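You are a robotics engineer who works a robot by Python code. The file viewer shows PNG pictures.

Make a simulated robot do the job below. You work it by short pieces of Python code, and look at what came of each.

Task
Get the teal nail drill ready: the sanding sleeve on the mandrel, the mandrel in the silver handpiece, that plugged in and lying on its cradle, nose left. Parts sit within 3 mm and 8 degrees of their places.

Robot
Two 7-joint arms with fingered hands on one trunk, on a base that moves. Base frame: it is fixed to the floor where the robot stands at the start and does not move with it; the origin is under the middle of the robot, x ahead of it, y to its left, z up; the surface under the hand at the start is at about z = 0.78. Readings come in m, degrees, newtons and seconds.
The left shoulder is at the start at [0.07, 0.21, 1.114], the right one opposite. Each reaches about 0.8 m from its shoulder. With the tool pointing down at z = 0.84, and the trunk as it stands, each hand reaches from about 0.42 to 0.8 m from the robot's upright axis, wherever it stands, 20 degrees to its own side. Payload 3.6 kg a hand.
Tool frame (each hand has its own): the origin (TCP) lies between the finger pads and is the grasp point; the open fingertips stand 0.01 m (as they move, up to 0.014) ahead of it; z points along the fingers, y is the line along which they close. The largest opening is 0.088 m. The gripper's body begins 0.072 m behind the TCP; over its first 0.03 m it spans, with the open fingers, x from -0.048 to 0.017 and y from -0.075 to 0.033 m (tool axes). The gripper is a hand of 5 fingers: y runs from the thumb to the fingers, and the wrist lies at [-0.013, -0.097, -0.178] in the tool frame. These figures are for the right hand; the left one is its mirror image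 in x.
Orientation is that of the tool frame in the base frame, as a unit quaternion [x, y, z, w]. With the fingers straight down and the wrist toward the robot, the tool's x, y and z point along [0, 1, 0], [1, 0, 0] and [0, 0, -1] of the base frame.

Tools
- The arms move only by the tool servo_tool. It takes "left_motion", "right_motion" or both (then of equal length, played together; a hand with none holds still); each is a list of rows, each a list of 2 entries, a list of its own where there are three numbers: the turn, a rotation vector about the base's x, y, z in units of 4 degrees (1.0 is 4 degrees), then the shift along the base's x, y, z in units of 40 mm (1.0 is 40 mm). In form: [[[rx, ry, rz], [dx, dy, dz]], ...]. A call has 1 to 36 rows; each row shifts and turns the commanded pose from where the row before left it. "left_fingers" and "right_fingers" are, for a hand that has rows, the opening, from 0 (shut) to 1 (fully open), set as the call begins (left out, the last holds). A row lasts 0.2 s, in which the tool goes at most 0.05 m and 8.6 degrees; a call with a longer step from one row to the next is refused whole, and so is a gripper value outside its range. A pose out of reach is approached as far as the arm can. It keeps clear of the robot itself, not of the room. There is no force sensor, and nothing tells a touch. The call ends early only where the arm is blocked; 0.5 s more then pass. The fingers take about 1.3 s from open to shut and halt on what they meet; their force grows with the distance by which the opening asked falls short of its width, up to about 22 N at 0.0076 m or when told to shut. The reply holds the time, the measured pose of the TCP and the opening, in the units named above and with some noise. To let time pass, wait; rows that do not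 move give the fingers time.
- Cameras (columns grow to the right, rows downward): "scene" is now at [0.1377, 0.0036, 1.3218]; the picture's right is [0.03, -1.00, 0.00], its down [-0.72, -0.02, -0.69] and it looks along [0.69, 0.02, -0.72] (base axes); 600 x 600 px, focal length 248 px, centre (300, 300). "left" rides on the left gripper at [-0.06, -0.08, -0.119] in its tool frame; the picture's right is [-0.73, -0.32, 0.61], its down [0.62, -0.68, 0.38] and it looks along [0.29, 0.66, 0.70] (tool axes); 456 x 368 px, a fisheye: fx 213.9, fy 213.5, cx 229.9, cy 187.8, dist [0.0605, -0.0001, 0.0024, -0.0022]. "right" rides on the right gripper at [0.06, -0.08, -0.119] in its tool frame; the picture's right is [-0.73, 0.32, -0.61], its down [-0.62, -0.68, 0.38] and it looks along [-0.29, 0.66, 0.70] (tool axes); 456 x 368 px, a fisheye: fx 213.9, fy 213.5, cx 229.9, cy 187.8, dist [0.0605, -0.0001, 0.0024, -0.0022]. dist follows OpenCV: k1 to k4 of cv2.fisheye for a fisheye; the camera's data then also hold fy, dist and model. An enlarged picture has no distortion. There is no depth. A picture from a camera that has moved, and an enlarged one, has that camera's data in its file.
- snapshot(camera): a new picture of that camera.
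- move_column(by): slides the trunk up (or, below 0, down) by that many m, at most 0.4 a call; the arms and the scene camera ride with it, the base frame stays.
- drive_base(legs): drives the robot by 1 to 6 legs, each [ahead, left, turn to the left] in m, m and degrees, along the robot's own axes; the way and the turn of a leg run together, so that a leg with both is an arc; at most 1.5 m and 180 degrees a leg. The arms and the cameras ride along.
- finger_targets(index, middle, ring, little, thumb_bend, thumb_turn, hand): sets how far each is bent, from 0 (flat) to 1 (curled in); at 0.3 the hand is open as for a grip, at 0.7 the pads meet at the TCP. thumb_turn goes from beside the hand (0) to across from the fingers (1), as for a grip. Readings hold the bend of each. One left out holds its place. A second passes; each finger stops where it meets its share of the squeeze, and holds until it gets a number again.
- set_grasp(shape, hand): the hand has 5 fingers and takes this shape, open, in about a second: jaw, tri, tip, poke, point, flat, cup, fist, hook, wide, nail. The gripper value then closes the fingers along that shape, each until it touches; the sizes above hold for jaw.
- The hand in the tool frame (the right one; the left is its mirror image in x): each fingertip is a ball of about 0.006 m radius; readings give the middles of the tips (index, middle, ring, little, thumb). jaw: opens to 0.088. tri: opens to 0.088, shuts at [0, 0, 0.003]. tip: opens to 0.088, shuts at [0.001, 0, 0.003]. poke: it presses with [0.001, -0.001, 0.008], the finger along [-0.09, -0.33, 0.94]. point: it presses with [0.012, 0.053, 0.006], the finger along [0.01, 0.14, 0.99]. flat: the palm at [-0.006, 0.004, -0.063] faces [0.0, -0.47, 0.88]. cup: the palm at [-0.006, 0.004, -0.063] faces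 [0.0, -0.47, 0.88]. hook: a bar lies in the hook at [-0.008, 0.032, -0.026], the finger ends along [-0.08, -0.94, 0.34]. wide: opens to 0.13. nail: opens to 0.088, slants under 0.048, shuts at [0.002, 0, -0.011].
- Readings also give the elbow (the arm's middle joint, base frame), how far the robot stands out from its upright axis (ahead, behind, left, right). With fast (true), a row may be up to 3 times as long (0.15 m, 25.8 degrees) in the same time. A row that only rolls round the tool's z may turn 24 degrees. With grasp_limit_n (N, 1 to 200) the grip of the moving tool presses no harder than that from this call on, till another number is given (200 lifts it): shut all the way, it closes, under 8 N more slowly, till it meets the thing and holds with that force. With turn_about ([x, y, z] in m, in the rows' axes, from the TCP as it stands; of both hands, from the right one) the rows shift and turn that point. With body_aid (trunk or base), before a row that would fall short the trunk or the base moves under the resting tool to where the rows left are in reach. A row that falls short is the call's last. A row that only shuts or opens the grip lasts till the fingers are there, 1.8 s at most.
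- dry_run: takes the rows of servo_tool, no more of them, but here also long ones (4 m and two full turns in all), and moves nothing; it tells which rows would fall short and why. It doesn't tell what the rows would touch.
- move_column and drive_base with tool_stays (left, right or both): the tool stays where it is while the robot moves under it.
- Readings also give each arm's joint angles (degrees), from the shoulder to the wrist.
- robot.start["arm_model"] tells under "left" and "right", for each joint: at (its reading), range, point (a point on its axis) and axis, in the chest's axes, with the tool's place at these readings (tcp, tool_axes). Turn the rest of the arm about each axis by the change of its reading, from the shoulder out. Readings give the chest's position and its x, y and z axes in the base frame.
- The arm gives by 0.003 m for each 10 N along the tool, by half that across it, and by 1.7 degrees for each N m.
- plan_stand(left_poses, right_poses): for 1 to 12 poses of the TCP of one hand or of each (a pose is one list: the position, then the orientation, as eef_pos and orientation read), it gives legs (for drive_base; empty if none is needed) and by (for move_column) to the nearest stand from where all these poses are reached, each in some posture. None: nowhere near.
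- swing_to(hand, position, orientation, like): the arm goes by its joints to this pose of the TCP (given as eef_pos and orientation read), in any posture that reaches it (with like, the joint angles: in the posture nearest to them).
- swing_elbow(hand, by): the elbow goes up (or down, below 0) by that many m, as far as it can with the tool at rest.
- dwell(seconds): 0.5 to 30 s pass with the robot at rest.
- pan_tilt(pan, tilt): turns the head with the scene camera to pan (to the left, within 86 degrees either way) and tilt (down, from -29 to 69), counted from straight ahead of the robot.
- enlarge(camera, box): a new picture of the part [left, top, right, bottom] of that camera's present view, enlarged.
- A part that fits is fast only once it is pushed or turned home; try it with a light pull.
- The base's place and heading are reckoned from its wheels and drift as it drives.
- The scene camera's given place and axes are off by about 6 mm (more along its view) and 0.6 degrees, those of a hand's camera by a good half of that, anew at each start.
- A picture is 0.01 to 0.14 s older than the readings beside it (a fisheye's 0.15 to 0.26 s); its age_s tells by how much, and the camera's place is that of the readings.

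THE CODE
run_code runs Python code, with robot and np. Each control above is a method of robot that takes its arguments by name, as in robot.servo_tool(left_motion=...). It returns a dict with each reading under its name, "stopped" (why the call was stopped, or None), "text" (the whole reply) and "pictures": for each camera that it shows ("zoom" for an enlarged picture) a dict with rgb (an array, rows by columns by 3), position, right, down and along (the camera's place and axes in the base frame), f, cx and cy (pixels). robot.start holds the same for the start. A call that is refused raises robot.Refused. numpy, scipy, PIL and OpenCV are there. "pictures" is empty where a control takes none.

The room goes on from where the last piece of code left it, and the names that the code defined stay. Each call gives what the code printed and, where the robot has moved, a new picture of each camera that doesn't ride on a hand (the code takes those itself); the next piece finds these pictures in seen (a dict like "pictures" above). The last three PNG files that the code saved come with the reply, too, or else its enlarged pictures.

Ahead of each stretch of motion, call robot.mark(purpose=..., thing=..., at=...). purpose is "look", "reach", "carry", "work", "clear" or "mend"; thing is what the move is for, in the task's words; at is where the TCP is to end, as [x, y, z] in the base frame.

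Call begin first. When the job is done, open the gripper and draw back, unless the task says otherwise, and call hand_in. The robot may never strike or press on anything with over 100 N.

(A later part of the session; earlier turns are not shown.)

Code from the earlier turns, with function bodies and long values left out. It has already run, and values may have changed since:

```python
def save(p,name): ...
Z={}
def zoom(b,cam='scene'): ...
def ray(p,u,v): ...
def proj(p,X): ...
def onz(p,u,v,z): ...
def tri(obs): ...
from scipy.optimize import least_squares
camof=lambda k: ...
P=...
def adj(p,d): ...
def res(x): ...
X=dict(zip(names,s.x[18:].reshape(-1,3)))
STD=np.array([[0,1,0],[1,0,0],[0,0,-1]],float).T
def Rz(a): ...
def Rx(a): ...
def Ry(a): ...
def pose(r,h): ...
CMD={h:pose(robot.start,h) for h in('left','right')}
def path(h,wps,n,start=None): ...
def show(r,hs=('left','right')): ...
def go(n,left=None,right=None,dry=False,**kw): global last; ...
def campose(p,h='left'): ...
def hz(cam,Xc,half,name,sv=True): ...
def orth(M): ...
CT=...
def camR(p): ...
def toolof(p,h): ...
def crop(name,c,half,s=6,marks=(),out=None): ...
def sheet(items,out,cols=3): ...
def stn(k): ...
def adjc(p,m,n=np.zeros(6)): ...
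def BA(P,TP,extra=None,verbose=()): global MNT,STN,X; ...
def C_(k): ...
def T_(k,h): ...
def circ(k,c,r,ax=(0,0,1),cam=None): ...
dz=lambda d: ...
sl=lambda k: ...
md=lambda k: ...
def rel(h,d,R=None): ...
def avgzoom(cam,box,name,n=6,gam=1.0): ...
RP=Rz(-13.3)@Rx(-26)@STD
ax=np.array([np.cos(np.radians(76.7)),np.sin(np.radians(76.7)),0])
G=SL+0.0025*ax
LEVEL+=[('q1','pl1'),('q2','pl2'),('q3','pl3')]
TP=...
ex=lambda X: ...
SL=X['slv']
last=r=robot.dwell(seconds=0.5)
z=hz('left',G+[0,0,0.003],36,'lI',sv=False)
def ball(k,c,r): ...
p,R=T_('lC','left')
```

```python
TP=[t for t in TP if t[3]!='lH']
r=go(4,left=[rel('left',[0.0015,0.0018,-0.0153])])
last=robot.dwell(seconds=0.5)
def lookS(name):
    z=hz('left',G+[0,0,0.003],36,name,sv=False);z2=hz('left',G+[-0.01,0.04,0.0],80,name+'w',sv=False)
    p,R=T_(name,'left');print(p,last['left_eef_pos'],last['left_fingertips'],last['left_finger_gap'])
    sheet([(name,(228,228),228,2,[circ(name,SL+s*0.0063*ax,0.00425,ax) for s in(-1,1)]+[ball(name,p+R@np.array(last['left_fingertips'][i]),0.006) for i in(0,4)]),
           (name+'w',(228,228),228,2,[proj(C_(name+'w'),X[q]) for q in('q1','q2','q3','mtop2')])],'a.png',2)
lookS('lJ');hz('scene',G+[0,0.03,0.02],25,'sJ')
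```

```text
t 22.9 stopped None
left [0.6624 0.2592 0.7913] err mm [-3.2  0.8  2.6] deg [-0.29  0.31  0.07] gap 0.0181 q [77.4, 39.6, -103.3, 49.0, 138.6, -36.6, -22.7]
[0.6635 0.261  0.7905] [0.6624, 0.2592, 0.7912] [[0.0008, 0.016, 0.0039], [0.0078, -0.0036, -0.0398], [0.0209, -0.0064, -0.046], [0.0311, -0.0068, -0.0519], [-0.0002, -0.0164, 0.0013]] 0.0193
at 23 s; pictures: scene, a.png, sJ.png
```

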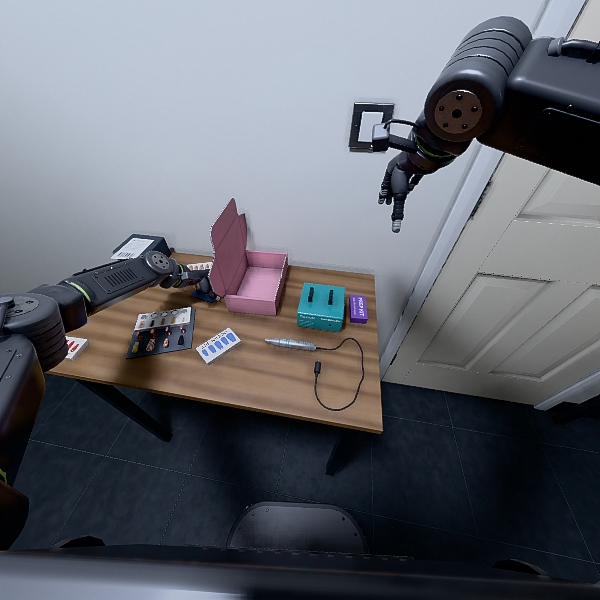

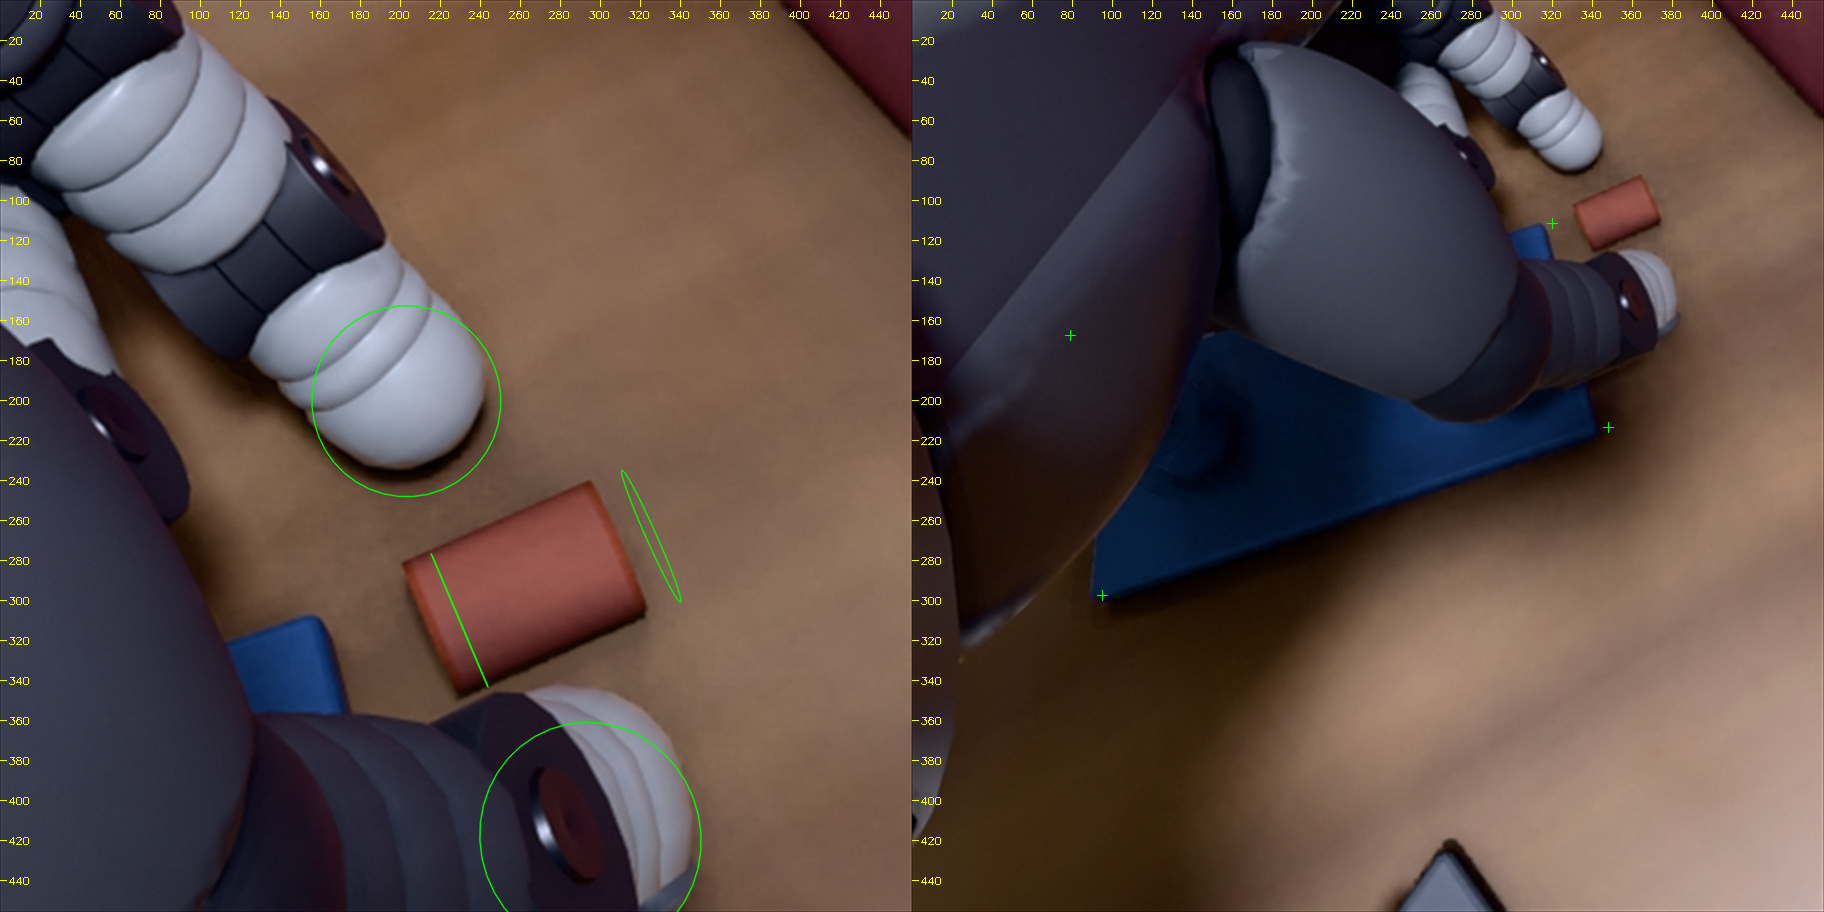

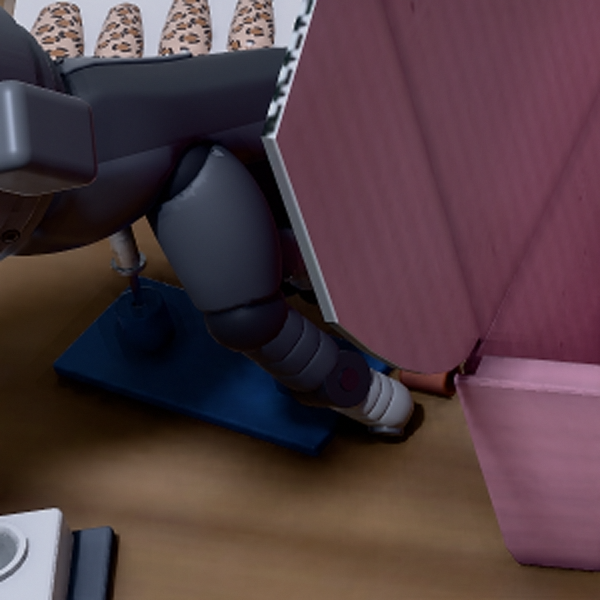

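```python
r=go(1,left=[rel('left',[0,0,0.0003])],left_fingers=0.0,grasp_limit_n=5)
last=robot.dwell(seconds=0.5)
lookS('lK');hz('scene',G+[0,0.01,0.005],16,'sK')
```

```text
t 24.3 stopped None
left [0.6628 0.2588 0.7916] err mm [-2.8  0.4  2.6] deg [-0.33  0.14  0.02] gap 0.0 q [77.4, 39.6, -103.2, 49.1, 138.6, -36.5, -22.7]
[0.6638 0.2605 0.7907] [0.6644, 0.2589, 0.7904] [[-0.0007, 0.0056, 0.0048], [0.0069, -0.0031, -0.0432], [0.021, -0.0062, -0.0499], [0.0299, -0.0071, -0.0542], [-0.0009, -0.009, 0.0026]] 0.0
at 25 s; pictures: scene, a.png, sK.png
```

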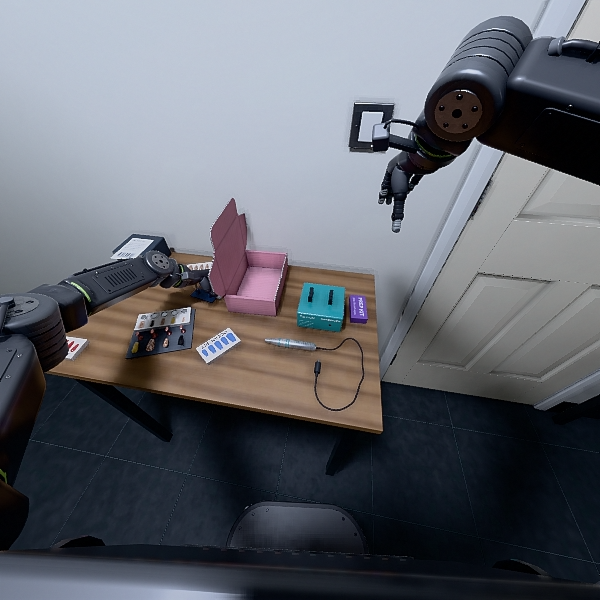

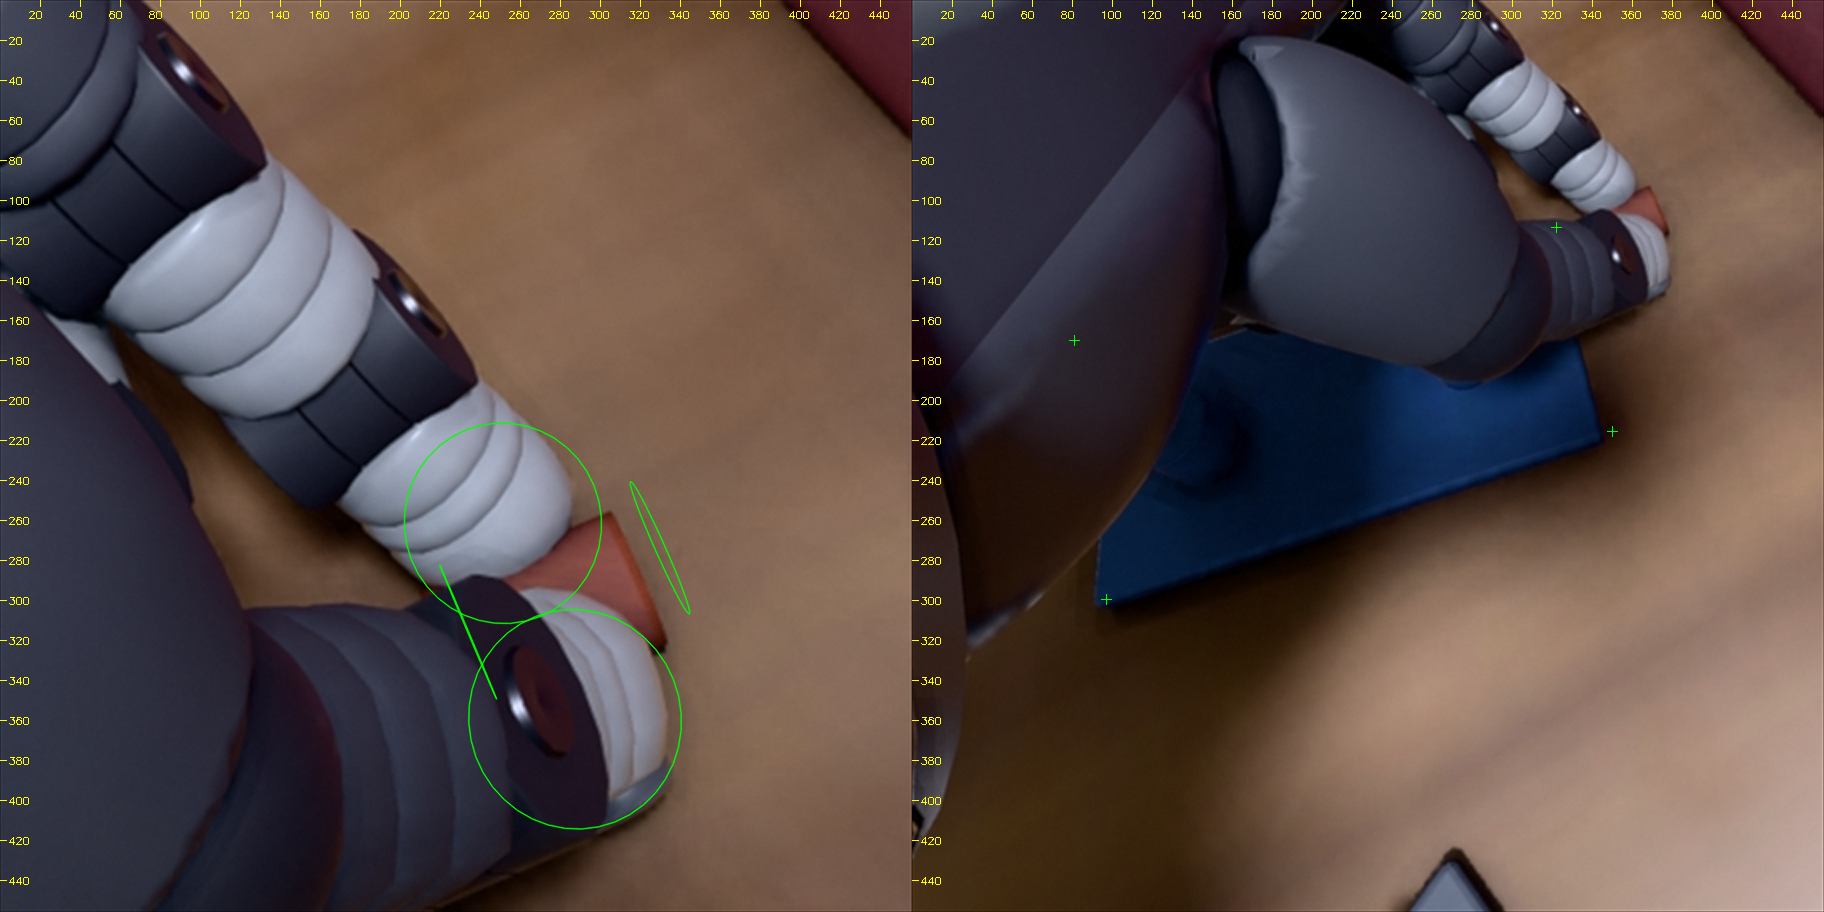

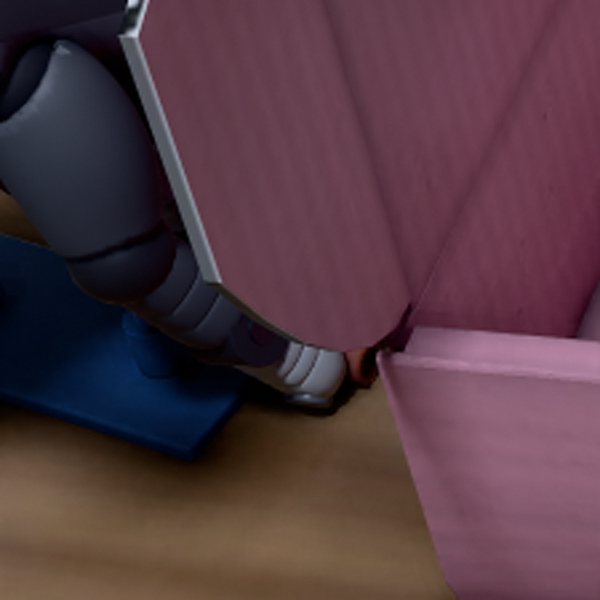

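```python
r=go(2,left=[rel('left',[0,0,0.007])])
last=robot.dwell(seconds=0.5)
lookS('lL');hz('scene',G+[0,0.01,0.005],16,'sL')
```

```text
t 25.8 stopped None
left [0.666  0.2593 0.7959] err mm [ 0.4  0.9 -0.1] deg [-0.3   0.28 -0.09] gap 0.0 q [78.2, 39.9, -103.4, 49.6, 138.1, -36.8, -21.9]
[0.665  0.2601 0.7958] [0.666, 0.2594, 0.7961] [[-0.0023, 0.001, 0.0032], [0.0067, -0.003, -0.0431], [0.0204, -0.0049, -0.0485], [0.0306, -0.0073, -0.0556], [0.0014, -0.0053, 0.0024]] 0.0
at 27 s; pictures: scene, a.png, sL.png
```

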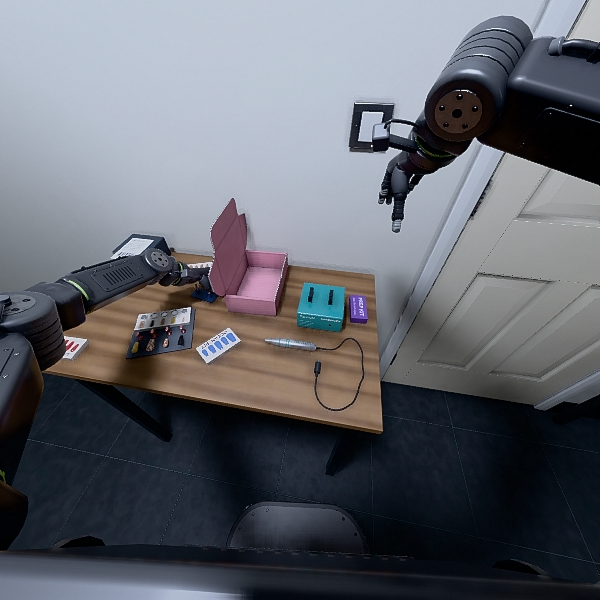

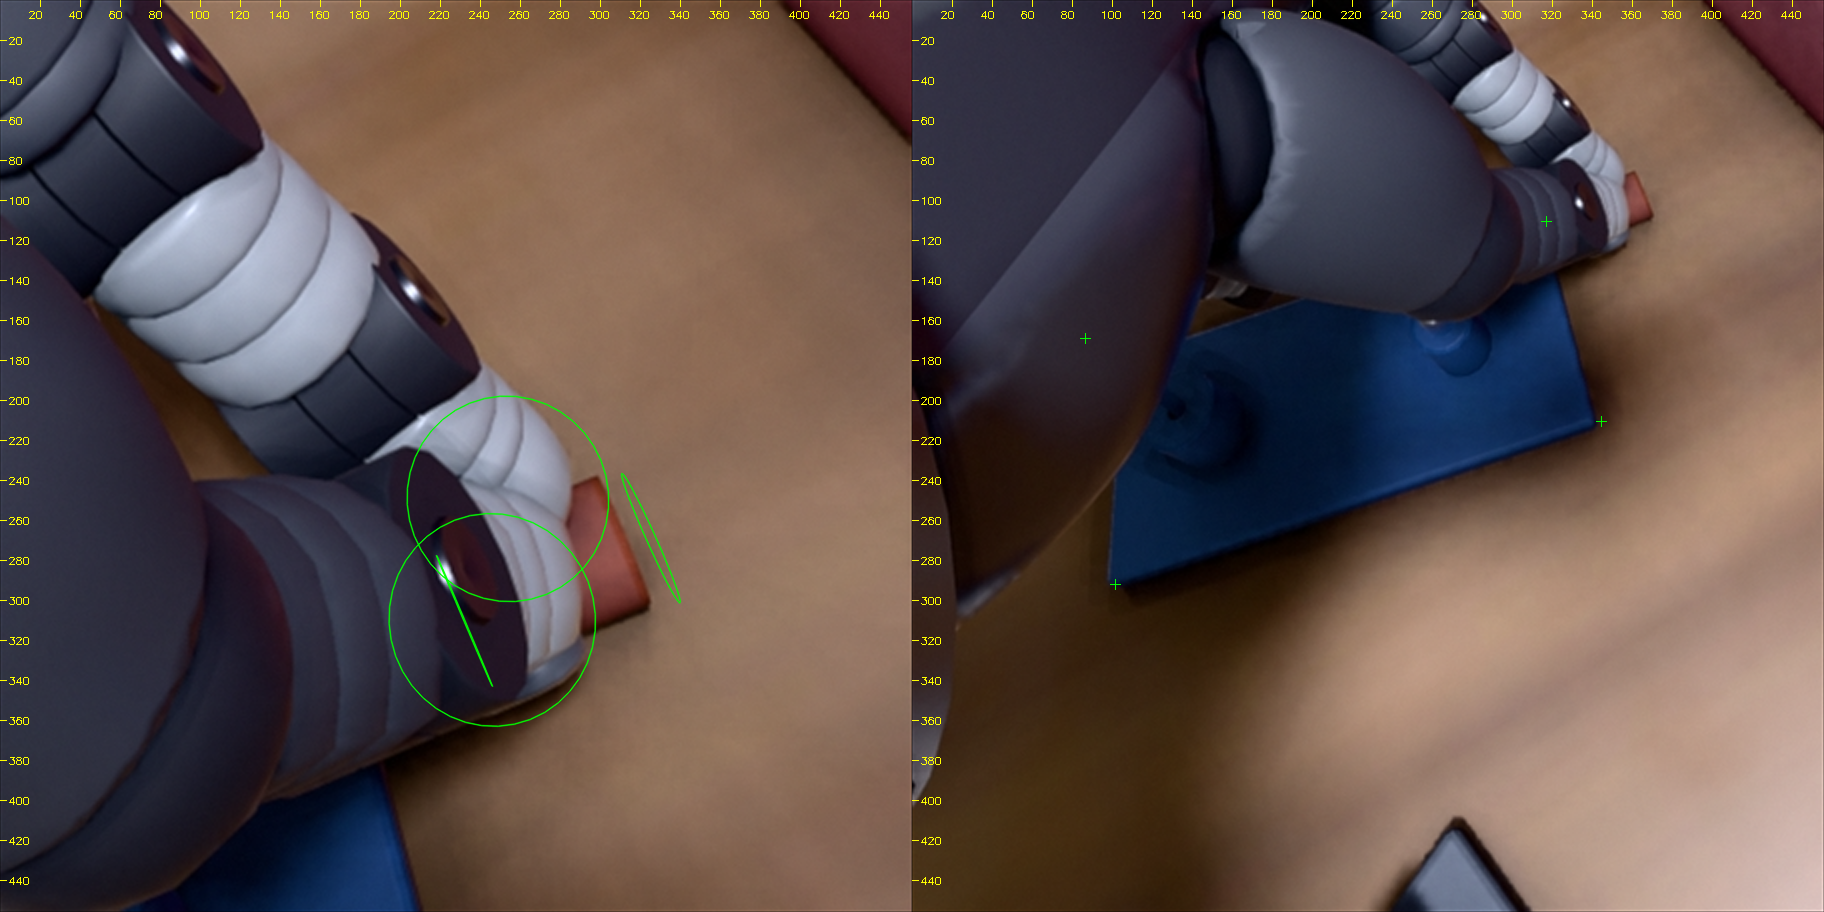

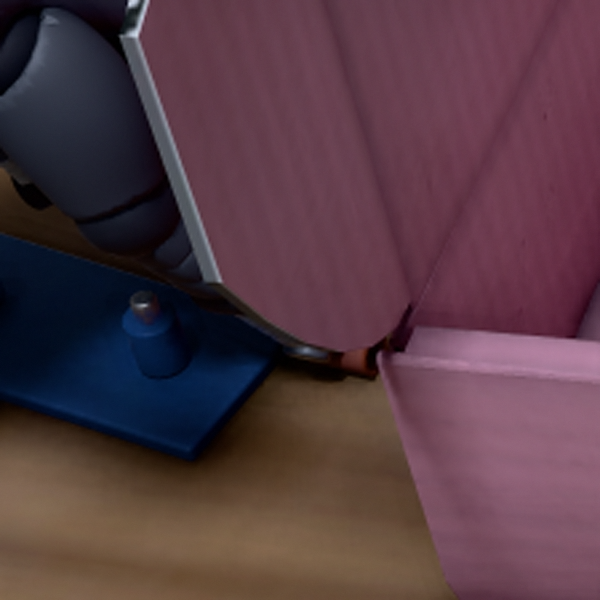

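```python
r=go(3,left=[rel('left',[-0.001,0.001,0.02])])
last=r=robot.set_grasp(shape='nail',hand='left');print(r['left_fingertips'],r['left_bend'])
r=go(1,left=[rel('left',[0,0,0])],left_fingers=0.22)
print(r['left_fingertips'])
last=robot.dwell(seconds=0.6)
lookS('lM');hz('scene',G+[0,0.03,0.02],25,'sM')
```

```text
t 28.2 stopped None
left [0.6647 0.2613 0.8167] err mm [0.1 1.9 0.7] deg [-0.3   0.28 -0.09] gap 0.0 q [81.0, 41.7, -104.3, 52.9, 136.1, -37.2, -18.6]
[[-0.0006, 0.0472, 0.0026], [0.007, -0.0028, -0.0395], [0.0212, -0.0047, -0.0469], [0.031, -0.0075, -0.0516], [0.0004, -0.0478, 0.0028]] [0.32, 0.93, 0.95, 0.96, 0.34, 0.98]
t 31.4 stopped None
left [0.6646 0.2613 0.8165] err mm [0.  1.9 0.5] deg [-0.3   0.28 -0.09] gap 0.0198 q [80.9, 41.7, -104.3, 52.9, 136.2, -37.3, -18.6]
[[-0.0016, 0.0165, -0.0111], [0.0067, -0.0031, -0.0397], [0.021, -0.0062, -0.0469], [0.031, -0.0075, -0.0516], [-0.0016, -0.0152, -0.0115]]
[0.6649 0.2622 0.8159] [0.6646, 0.2613, 0.8165] [[-0.0016, 0.0165, -0.0111], [0.0067, -0.0031, -0.0397], [0.021, -0.0062, -0.0469], [0.031, -0.0075, -0.0516], [-0.0023, -0.0153, -0.0113]] 0.0196
at 32 s; pictures: scene, a.png, sM.png
```

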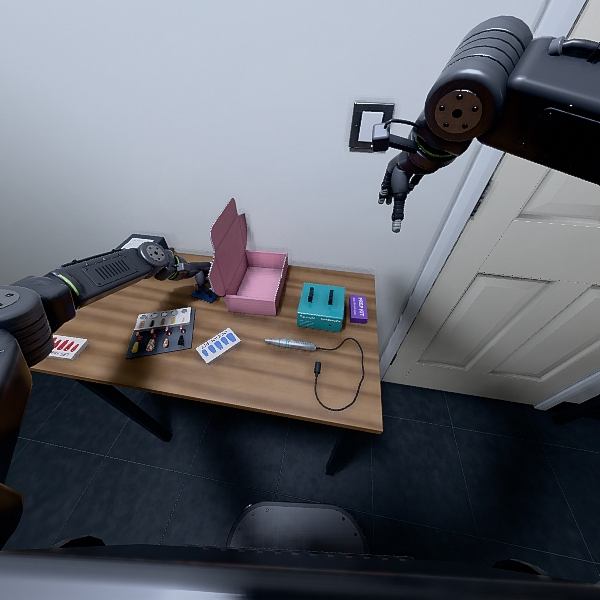

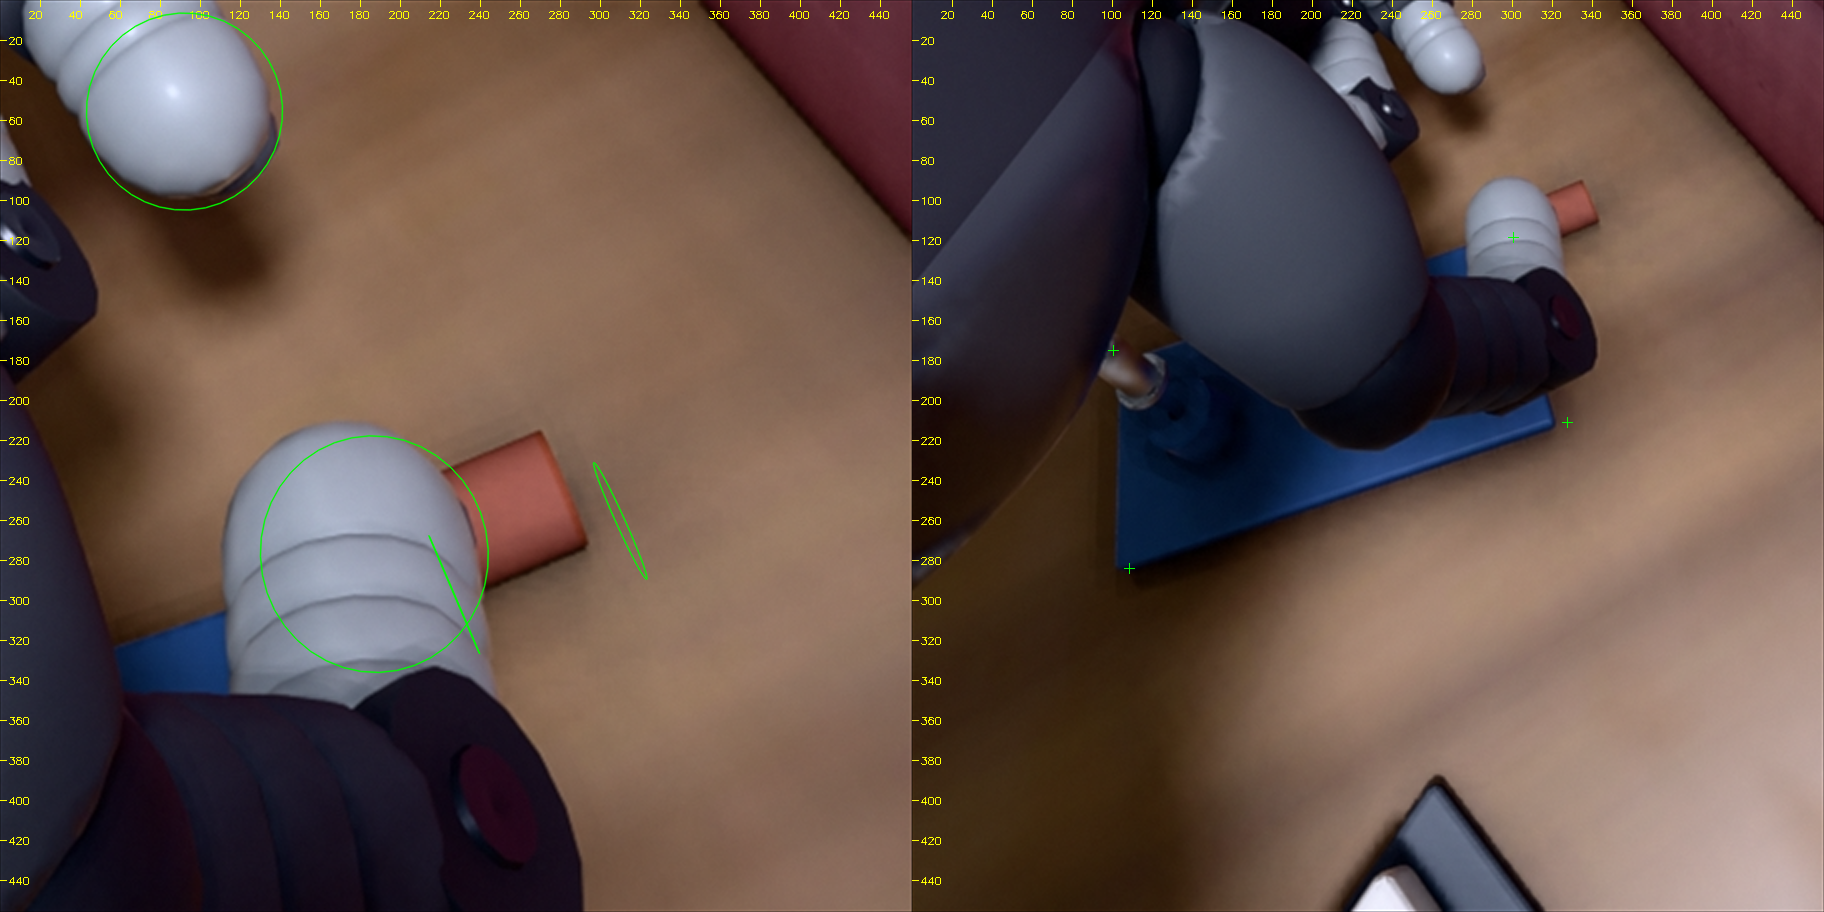

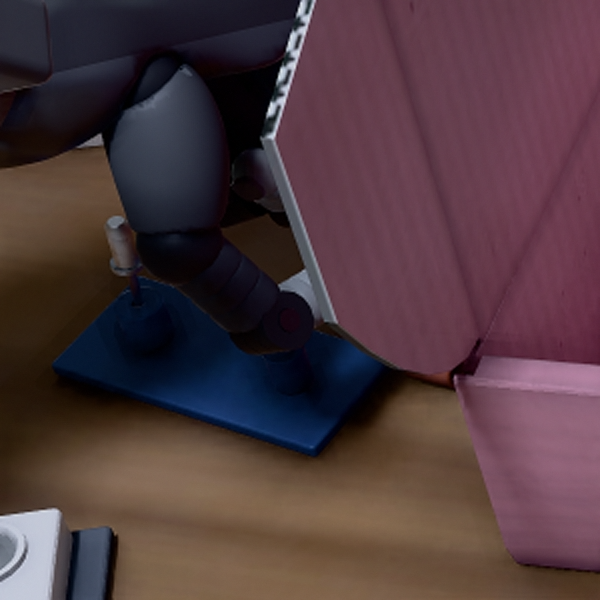

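```python
def locate(obs,h='left',prior=0.0012):
    """station error of a hand camera from known points: obs=[(picture,X,u,v,sigma)]"""
    def res(n):
        r=[]
        for k,Xp,u,v,s in obs:r+=list((proj(adjc(Z[k],MNT[Z[k]['cam']],n),Xp)-[u,v])/s)
        return np.r_[r,n[:3]/prior,n[3:]/np.radians(.08)]
    s=least_squares(res,np.zeros(6),x_scale=.001);STN[stn(obs[0][0])]=s.x
    print('station',np.round(s.x[:3]*1000,1),'res',np.round(s.fun[:2*len(obs)],1))
locate([('lMw',X['q1'],102.5,282,1),('lMw',X['q2'],320.5,212,1),('lMw',X['tray1'],266,390,2)])
p,R=T_('lM','left');print(p)
e=[onz(C_('lM'),*q,.7851) for q in[(270,215.5),(293,272)]];print(e)
s1=[onz(C_('lM'),*q,.7851) for q in[(222,235),(270,215.5),(241,294),(293,272)]]
for i in(0,2):d=s1[i]-s1[i+1];print(np.degrees(np.arctan2(d[1],d[0])))
SL=np.mean(e,0)+0.0063*ax;print('sleeve',SL,'plate edge at',(X['q3']-SL)@ax,(X['q2']-SL)@ax)
RN=Rz(-13.3)@Rx(-17)@STD
pin=np.array([-0.0019,0.0003,-0.0112])
GN=SL+[0,0,0.0025]-RN@pin;print(GN,GN-p)
print('mandrel in tool',RN.T@(X['mtop2']-GN),'camera',GN+RN@CT['left'][0])
```

```text
station [-1.3 -1.5  0.3] res [ 0.8  0.8  1.  -1.5 -2.4  1.1]
[0.6636 0.2607 0.8162]
[array([0.6695, 0.2484, 0.7851]), array([0.6607, 0.2511, 0.7851])]
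74.83507079742417
75.617144487559
sleeve [0.6666 0.2559 0.7851] plate edge at 0.011929612640928471 0.015055818790503732
[0.666  0.2545 0.7763] [ 0.0024 -0.0062 -0.0399]
mandrel in tool [ 0.0577 -0.0077 -0.0662] camera [0.5829 0.251  0.9077]
at 32 s; pictures: none, as the robot has not moved
```

```python
RN=Rz(-14.8)@Rx(-17)@STD;ax=np.array([np.cos(np.radians(75.2)),np.sin(np.radians(75.2)),0])
GN=SL+[0,0,0.0025]-RN@pin
CMD['left']=(p,CMD['left'][1])
r=go(6,left=[(GN+[-0.0005,0,0.022],RN),(GN+[-0.0008,0,0.004],RN)])
G=SL.copy();last=robot.dwell(seconds=0.5)
lookS('lN');hz('scene',G+[0,0.03,0.02],25,'sN')
```

```text
t 33.8 stopped None
left [0.6661 0.2543 0.7803] err mm [ 1.  -0.2 -0. ] deg [-0.21  0.1  -0.08] gap 0.0196 q [81.0, 38.8, -109.9, 54.5, 127.4, -29.8, -14.2]
[0.6651 0.2538 0.7799] [0.666, 0.2545, 0.7804] [[-0.0016, 0.0165, -0.0111], [0.0067, -0.0031, -0.0397], [0.021, -0.0062, -0.0469], [0.031, -0.0075, -0.0516], [-0.0023, -0.0153, -0.0113]] 0.0196
at 34 s; pictures: scene, a.png, sN.png
```

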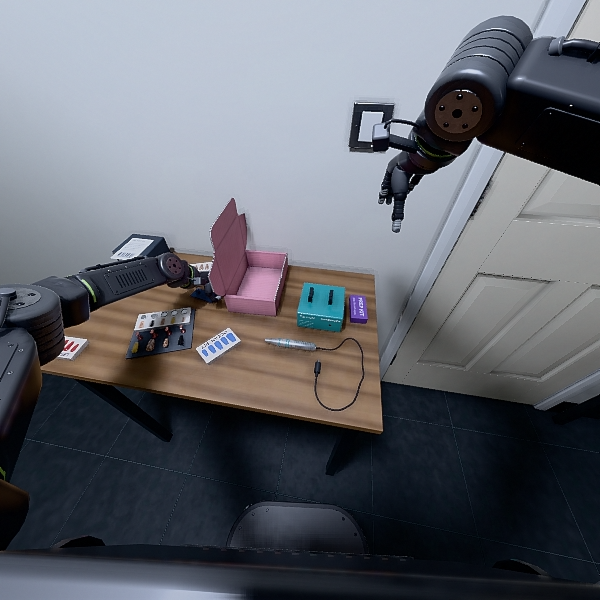

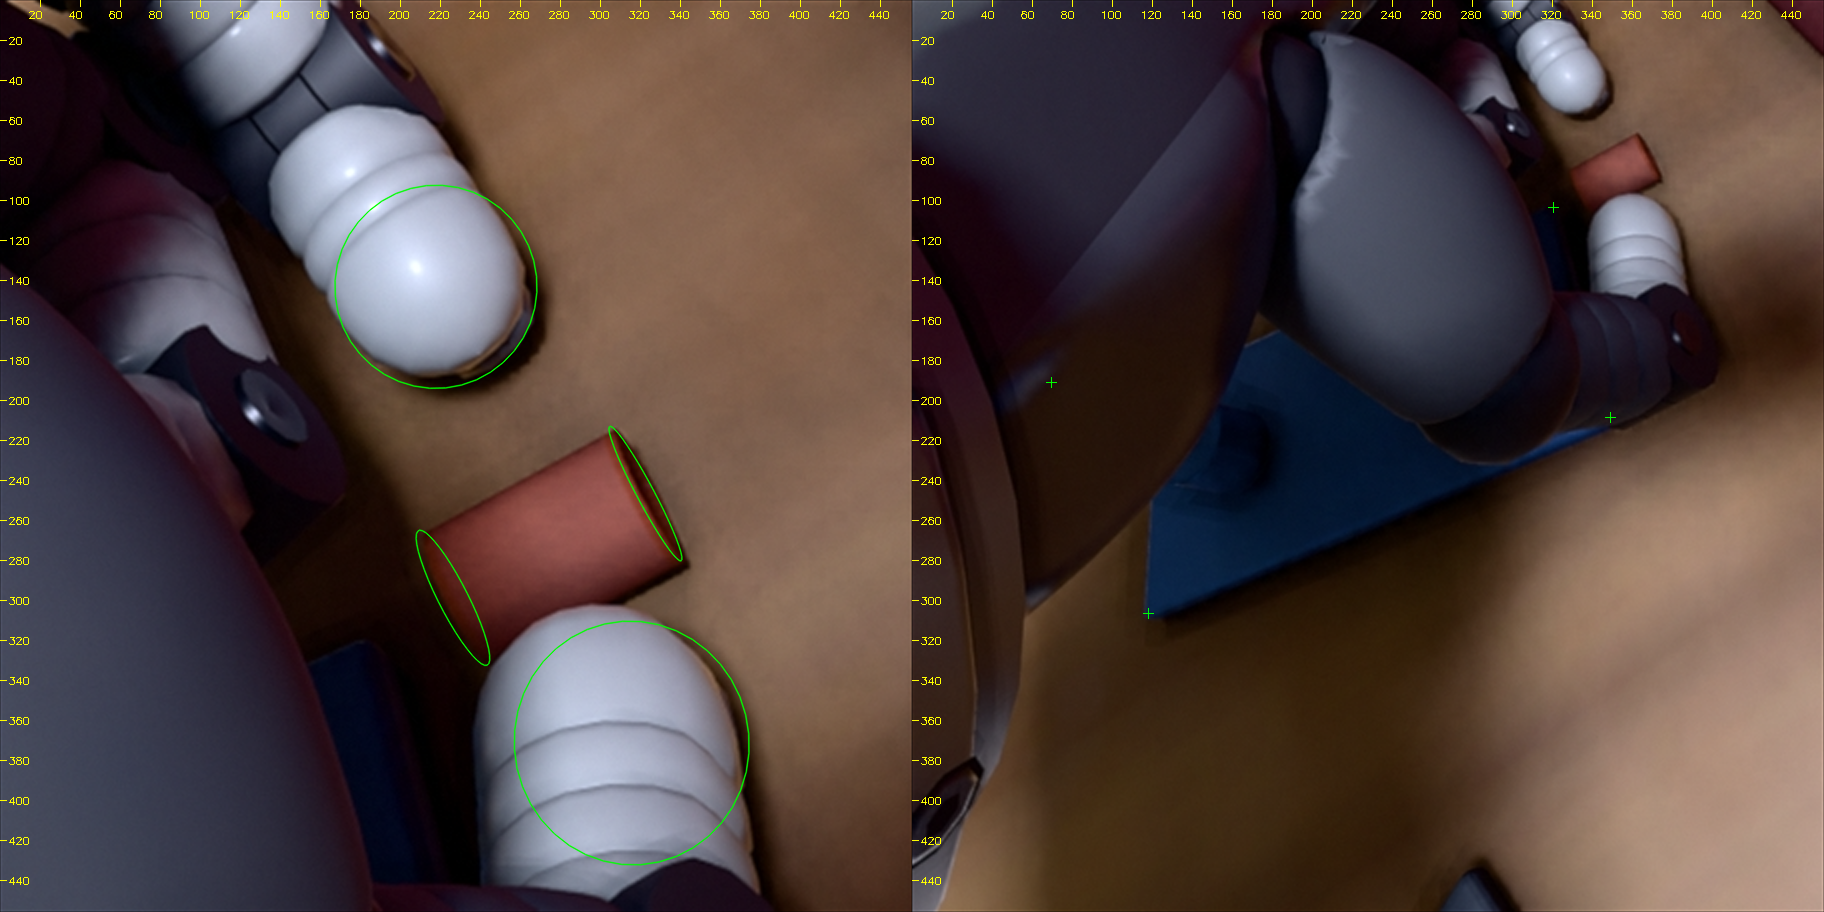

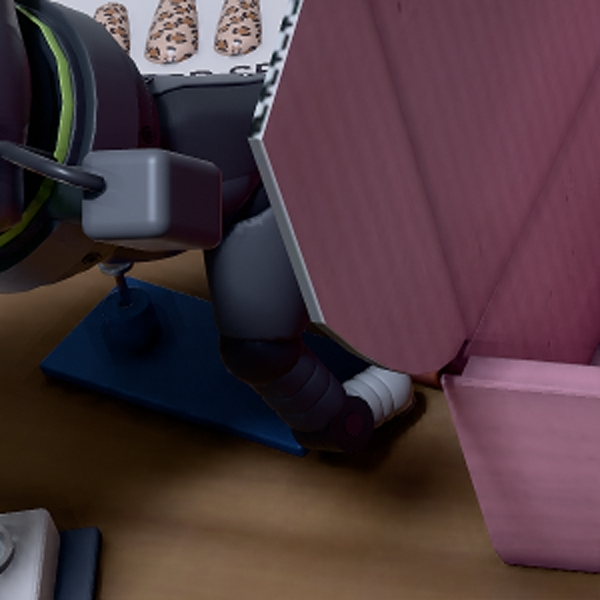

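```python
r=go(2,left=[rel('left',[0.0005,0.0003,-0.0048])]);print(r['left_fingertips'])
hz('left',G+[0,0,0.003],36,'lO0')
r=go(1,left=[rel('left',[0,0,0])],left_fingers=0.0,grasp_limit_n=5);print(r['left_fingertips'])
last=robot.dwell(seconds=0.5)
lookS('lO');hz('scene',G+[0,0.01,0.005],16,'sO')
```

```text
t 35.1 stopped None
left [0.6672 0.2535 0.7765] err mm [ 1.6 -1.3  1. ] deg [-0.12  0.17 -0.09] gap 0.0196 q [80.3, 38.5, -109.3, 53.7, 127.6, -30.0, -15.0]
[[-0.0016, 0.0165, -0.0111], [0.0067, -0.0031, -0.0397], [0.021, -0.0062, -0.0469], [0.031, -0.0075, -0.0516], [-0.0023, -0.0153, -0.0113]]
t 36.5 stopped None
left [0.6674 0.2536 0.7767] err mm [ 1.8 -1.2  1.2] deg [-0.21  0.1  -0.08] gap 0.004 q [80.3, 38.5, -109.3, 53.7, 127.6, -30.0, -15.0]
[[-0.0025, 0.0062, -0.0111], [0.0063, -0.0037, -0.0419], [0.0206, -0.006, -0.0498], [0.0304, -0.0075, -0.0536], [-0.0014, -0.0101, -0.012]]
[0.6663 0.2546 0.7761] [0.6674, 0.2536, 0.7768] [[-0.0025, 0.0062, -0.0111], [0.0074, -0.0029, -0.0477], [0.0207, -0.0065, -0.0519], [0.0305, -0.0069, -0.0579], [-0.0014, -0.0101, -0.012]] 0.0032
at 37 s; pictures: scene, lO0.png, a.png, sO.png
```

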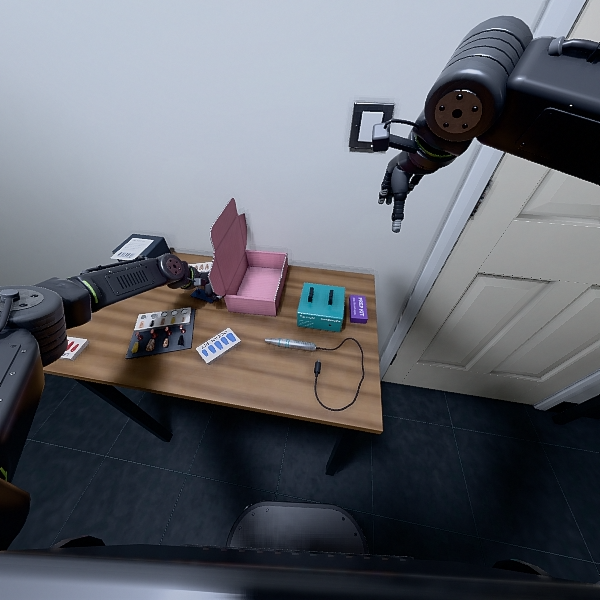

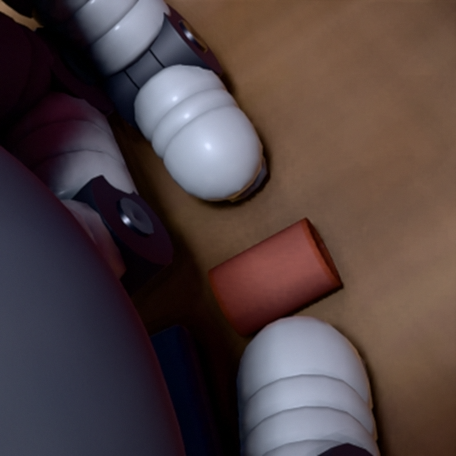

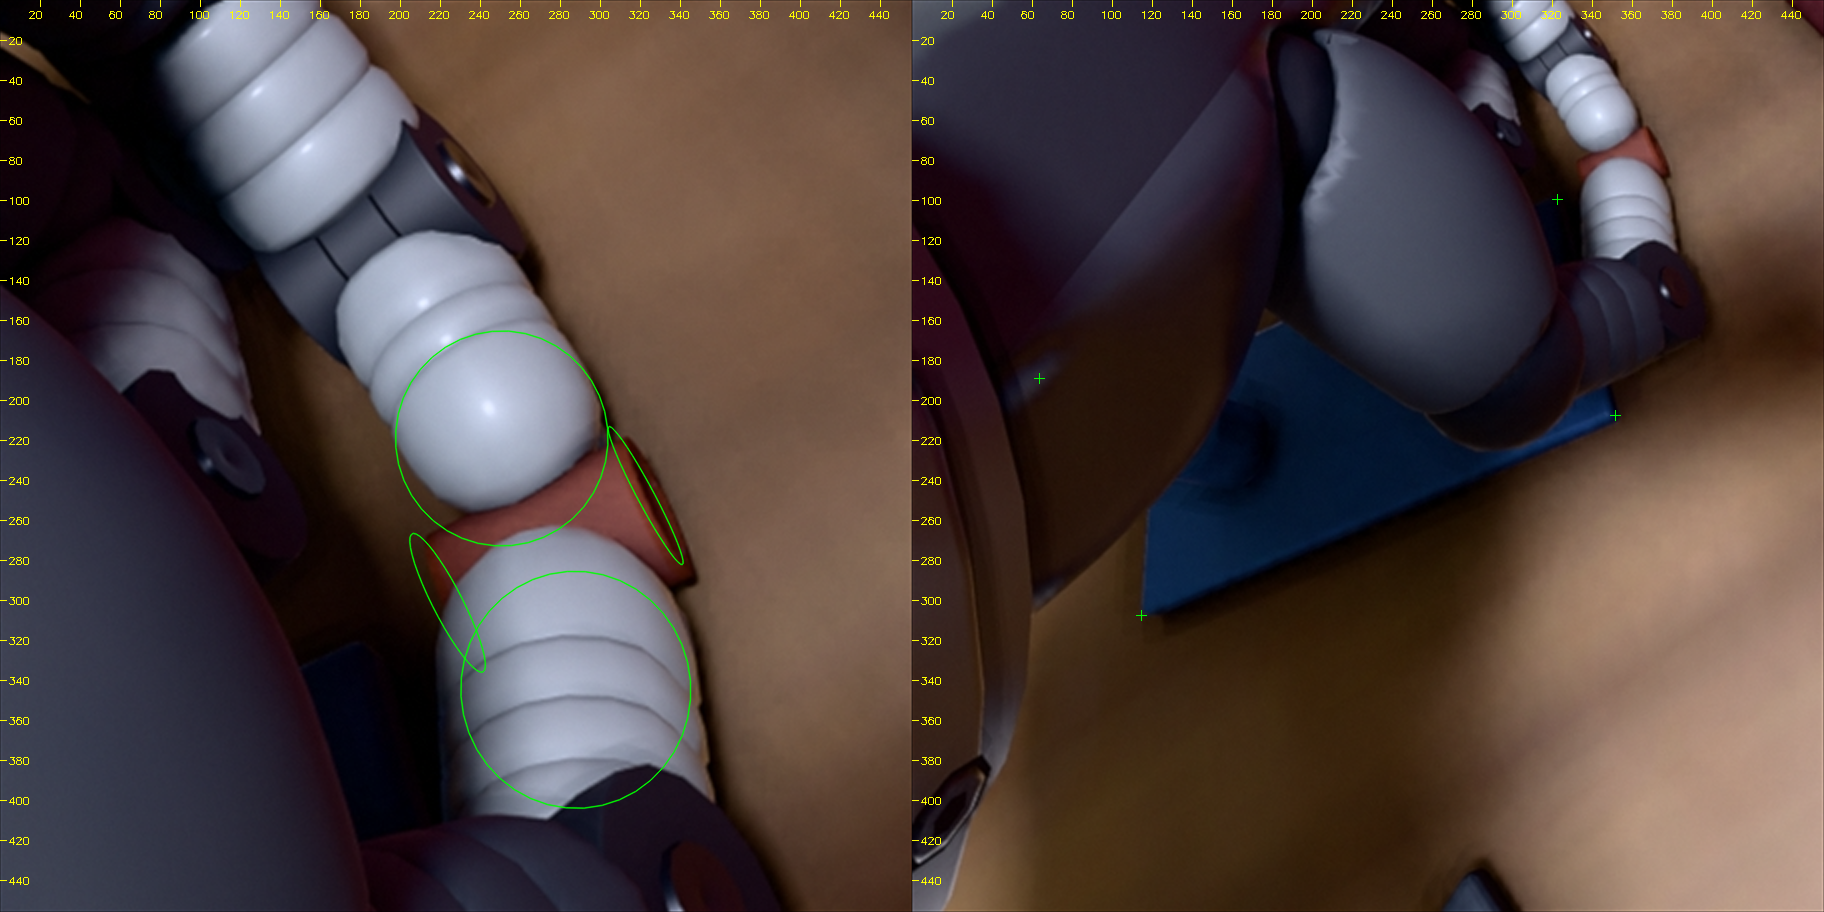

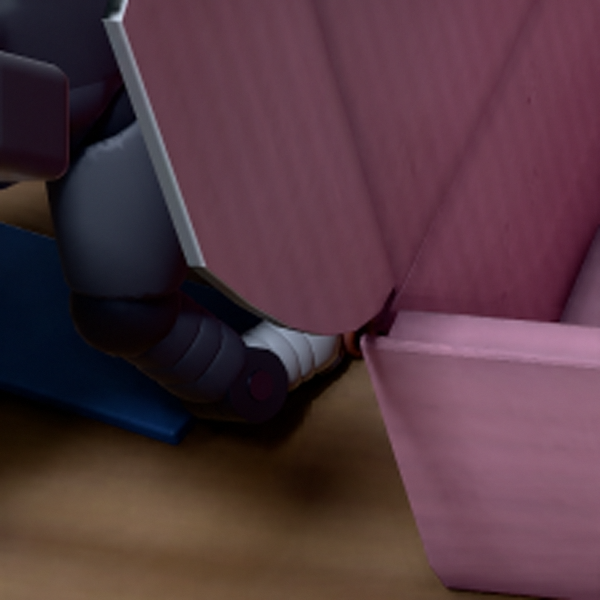

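```python
r=go(2,left=[rel('left',[0,0,0.008])]);print(r['left_fingertips'])
hz('left',G+[0,0,0.008],36,'lP0')
last=robot.dwell(seconds=1.0)
lookS('lP')
```

```text
t 37.8 stopped None
left [0.6668 0.2561 0.7847] err mm [1.2 1.3 1.2] deg [-0.13  0.04  0.09] gap 0.0035 q [81.2, 39.0, -109.5, 54.5, 127.1, -30.4, -14.1]
[[-0.0025, 0.0062, -0.0111], [0.0064, -0.002, -0.0484], [0.021, -0.0036, -0.054], [0.0306, -0.0049, -0.0587], [-0.0014, -0.0101, -0.012]]
[0.6673 0.2546 0.782 ] [0.6667, 0.2561, 0.7845] [[-0.0025, 0.0062, -0.0111], [0.0064, -0.002, -0.0484], [0.021, -0.0036, -0.054], [0.0306, -0.0049, -0.0587], [-0.0014, -0.0101, -0.012]] 0.0035
at 39 s; pictures: scene, lP0.png, a.png
```

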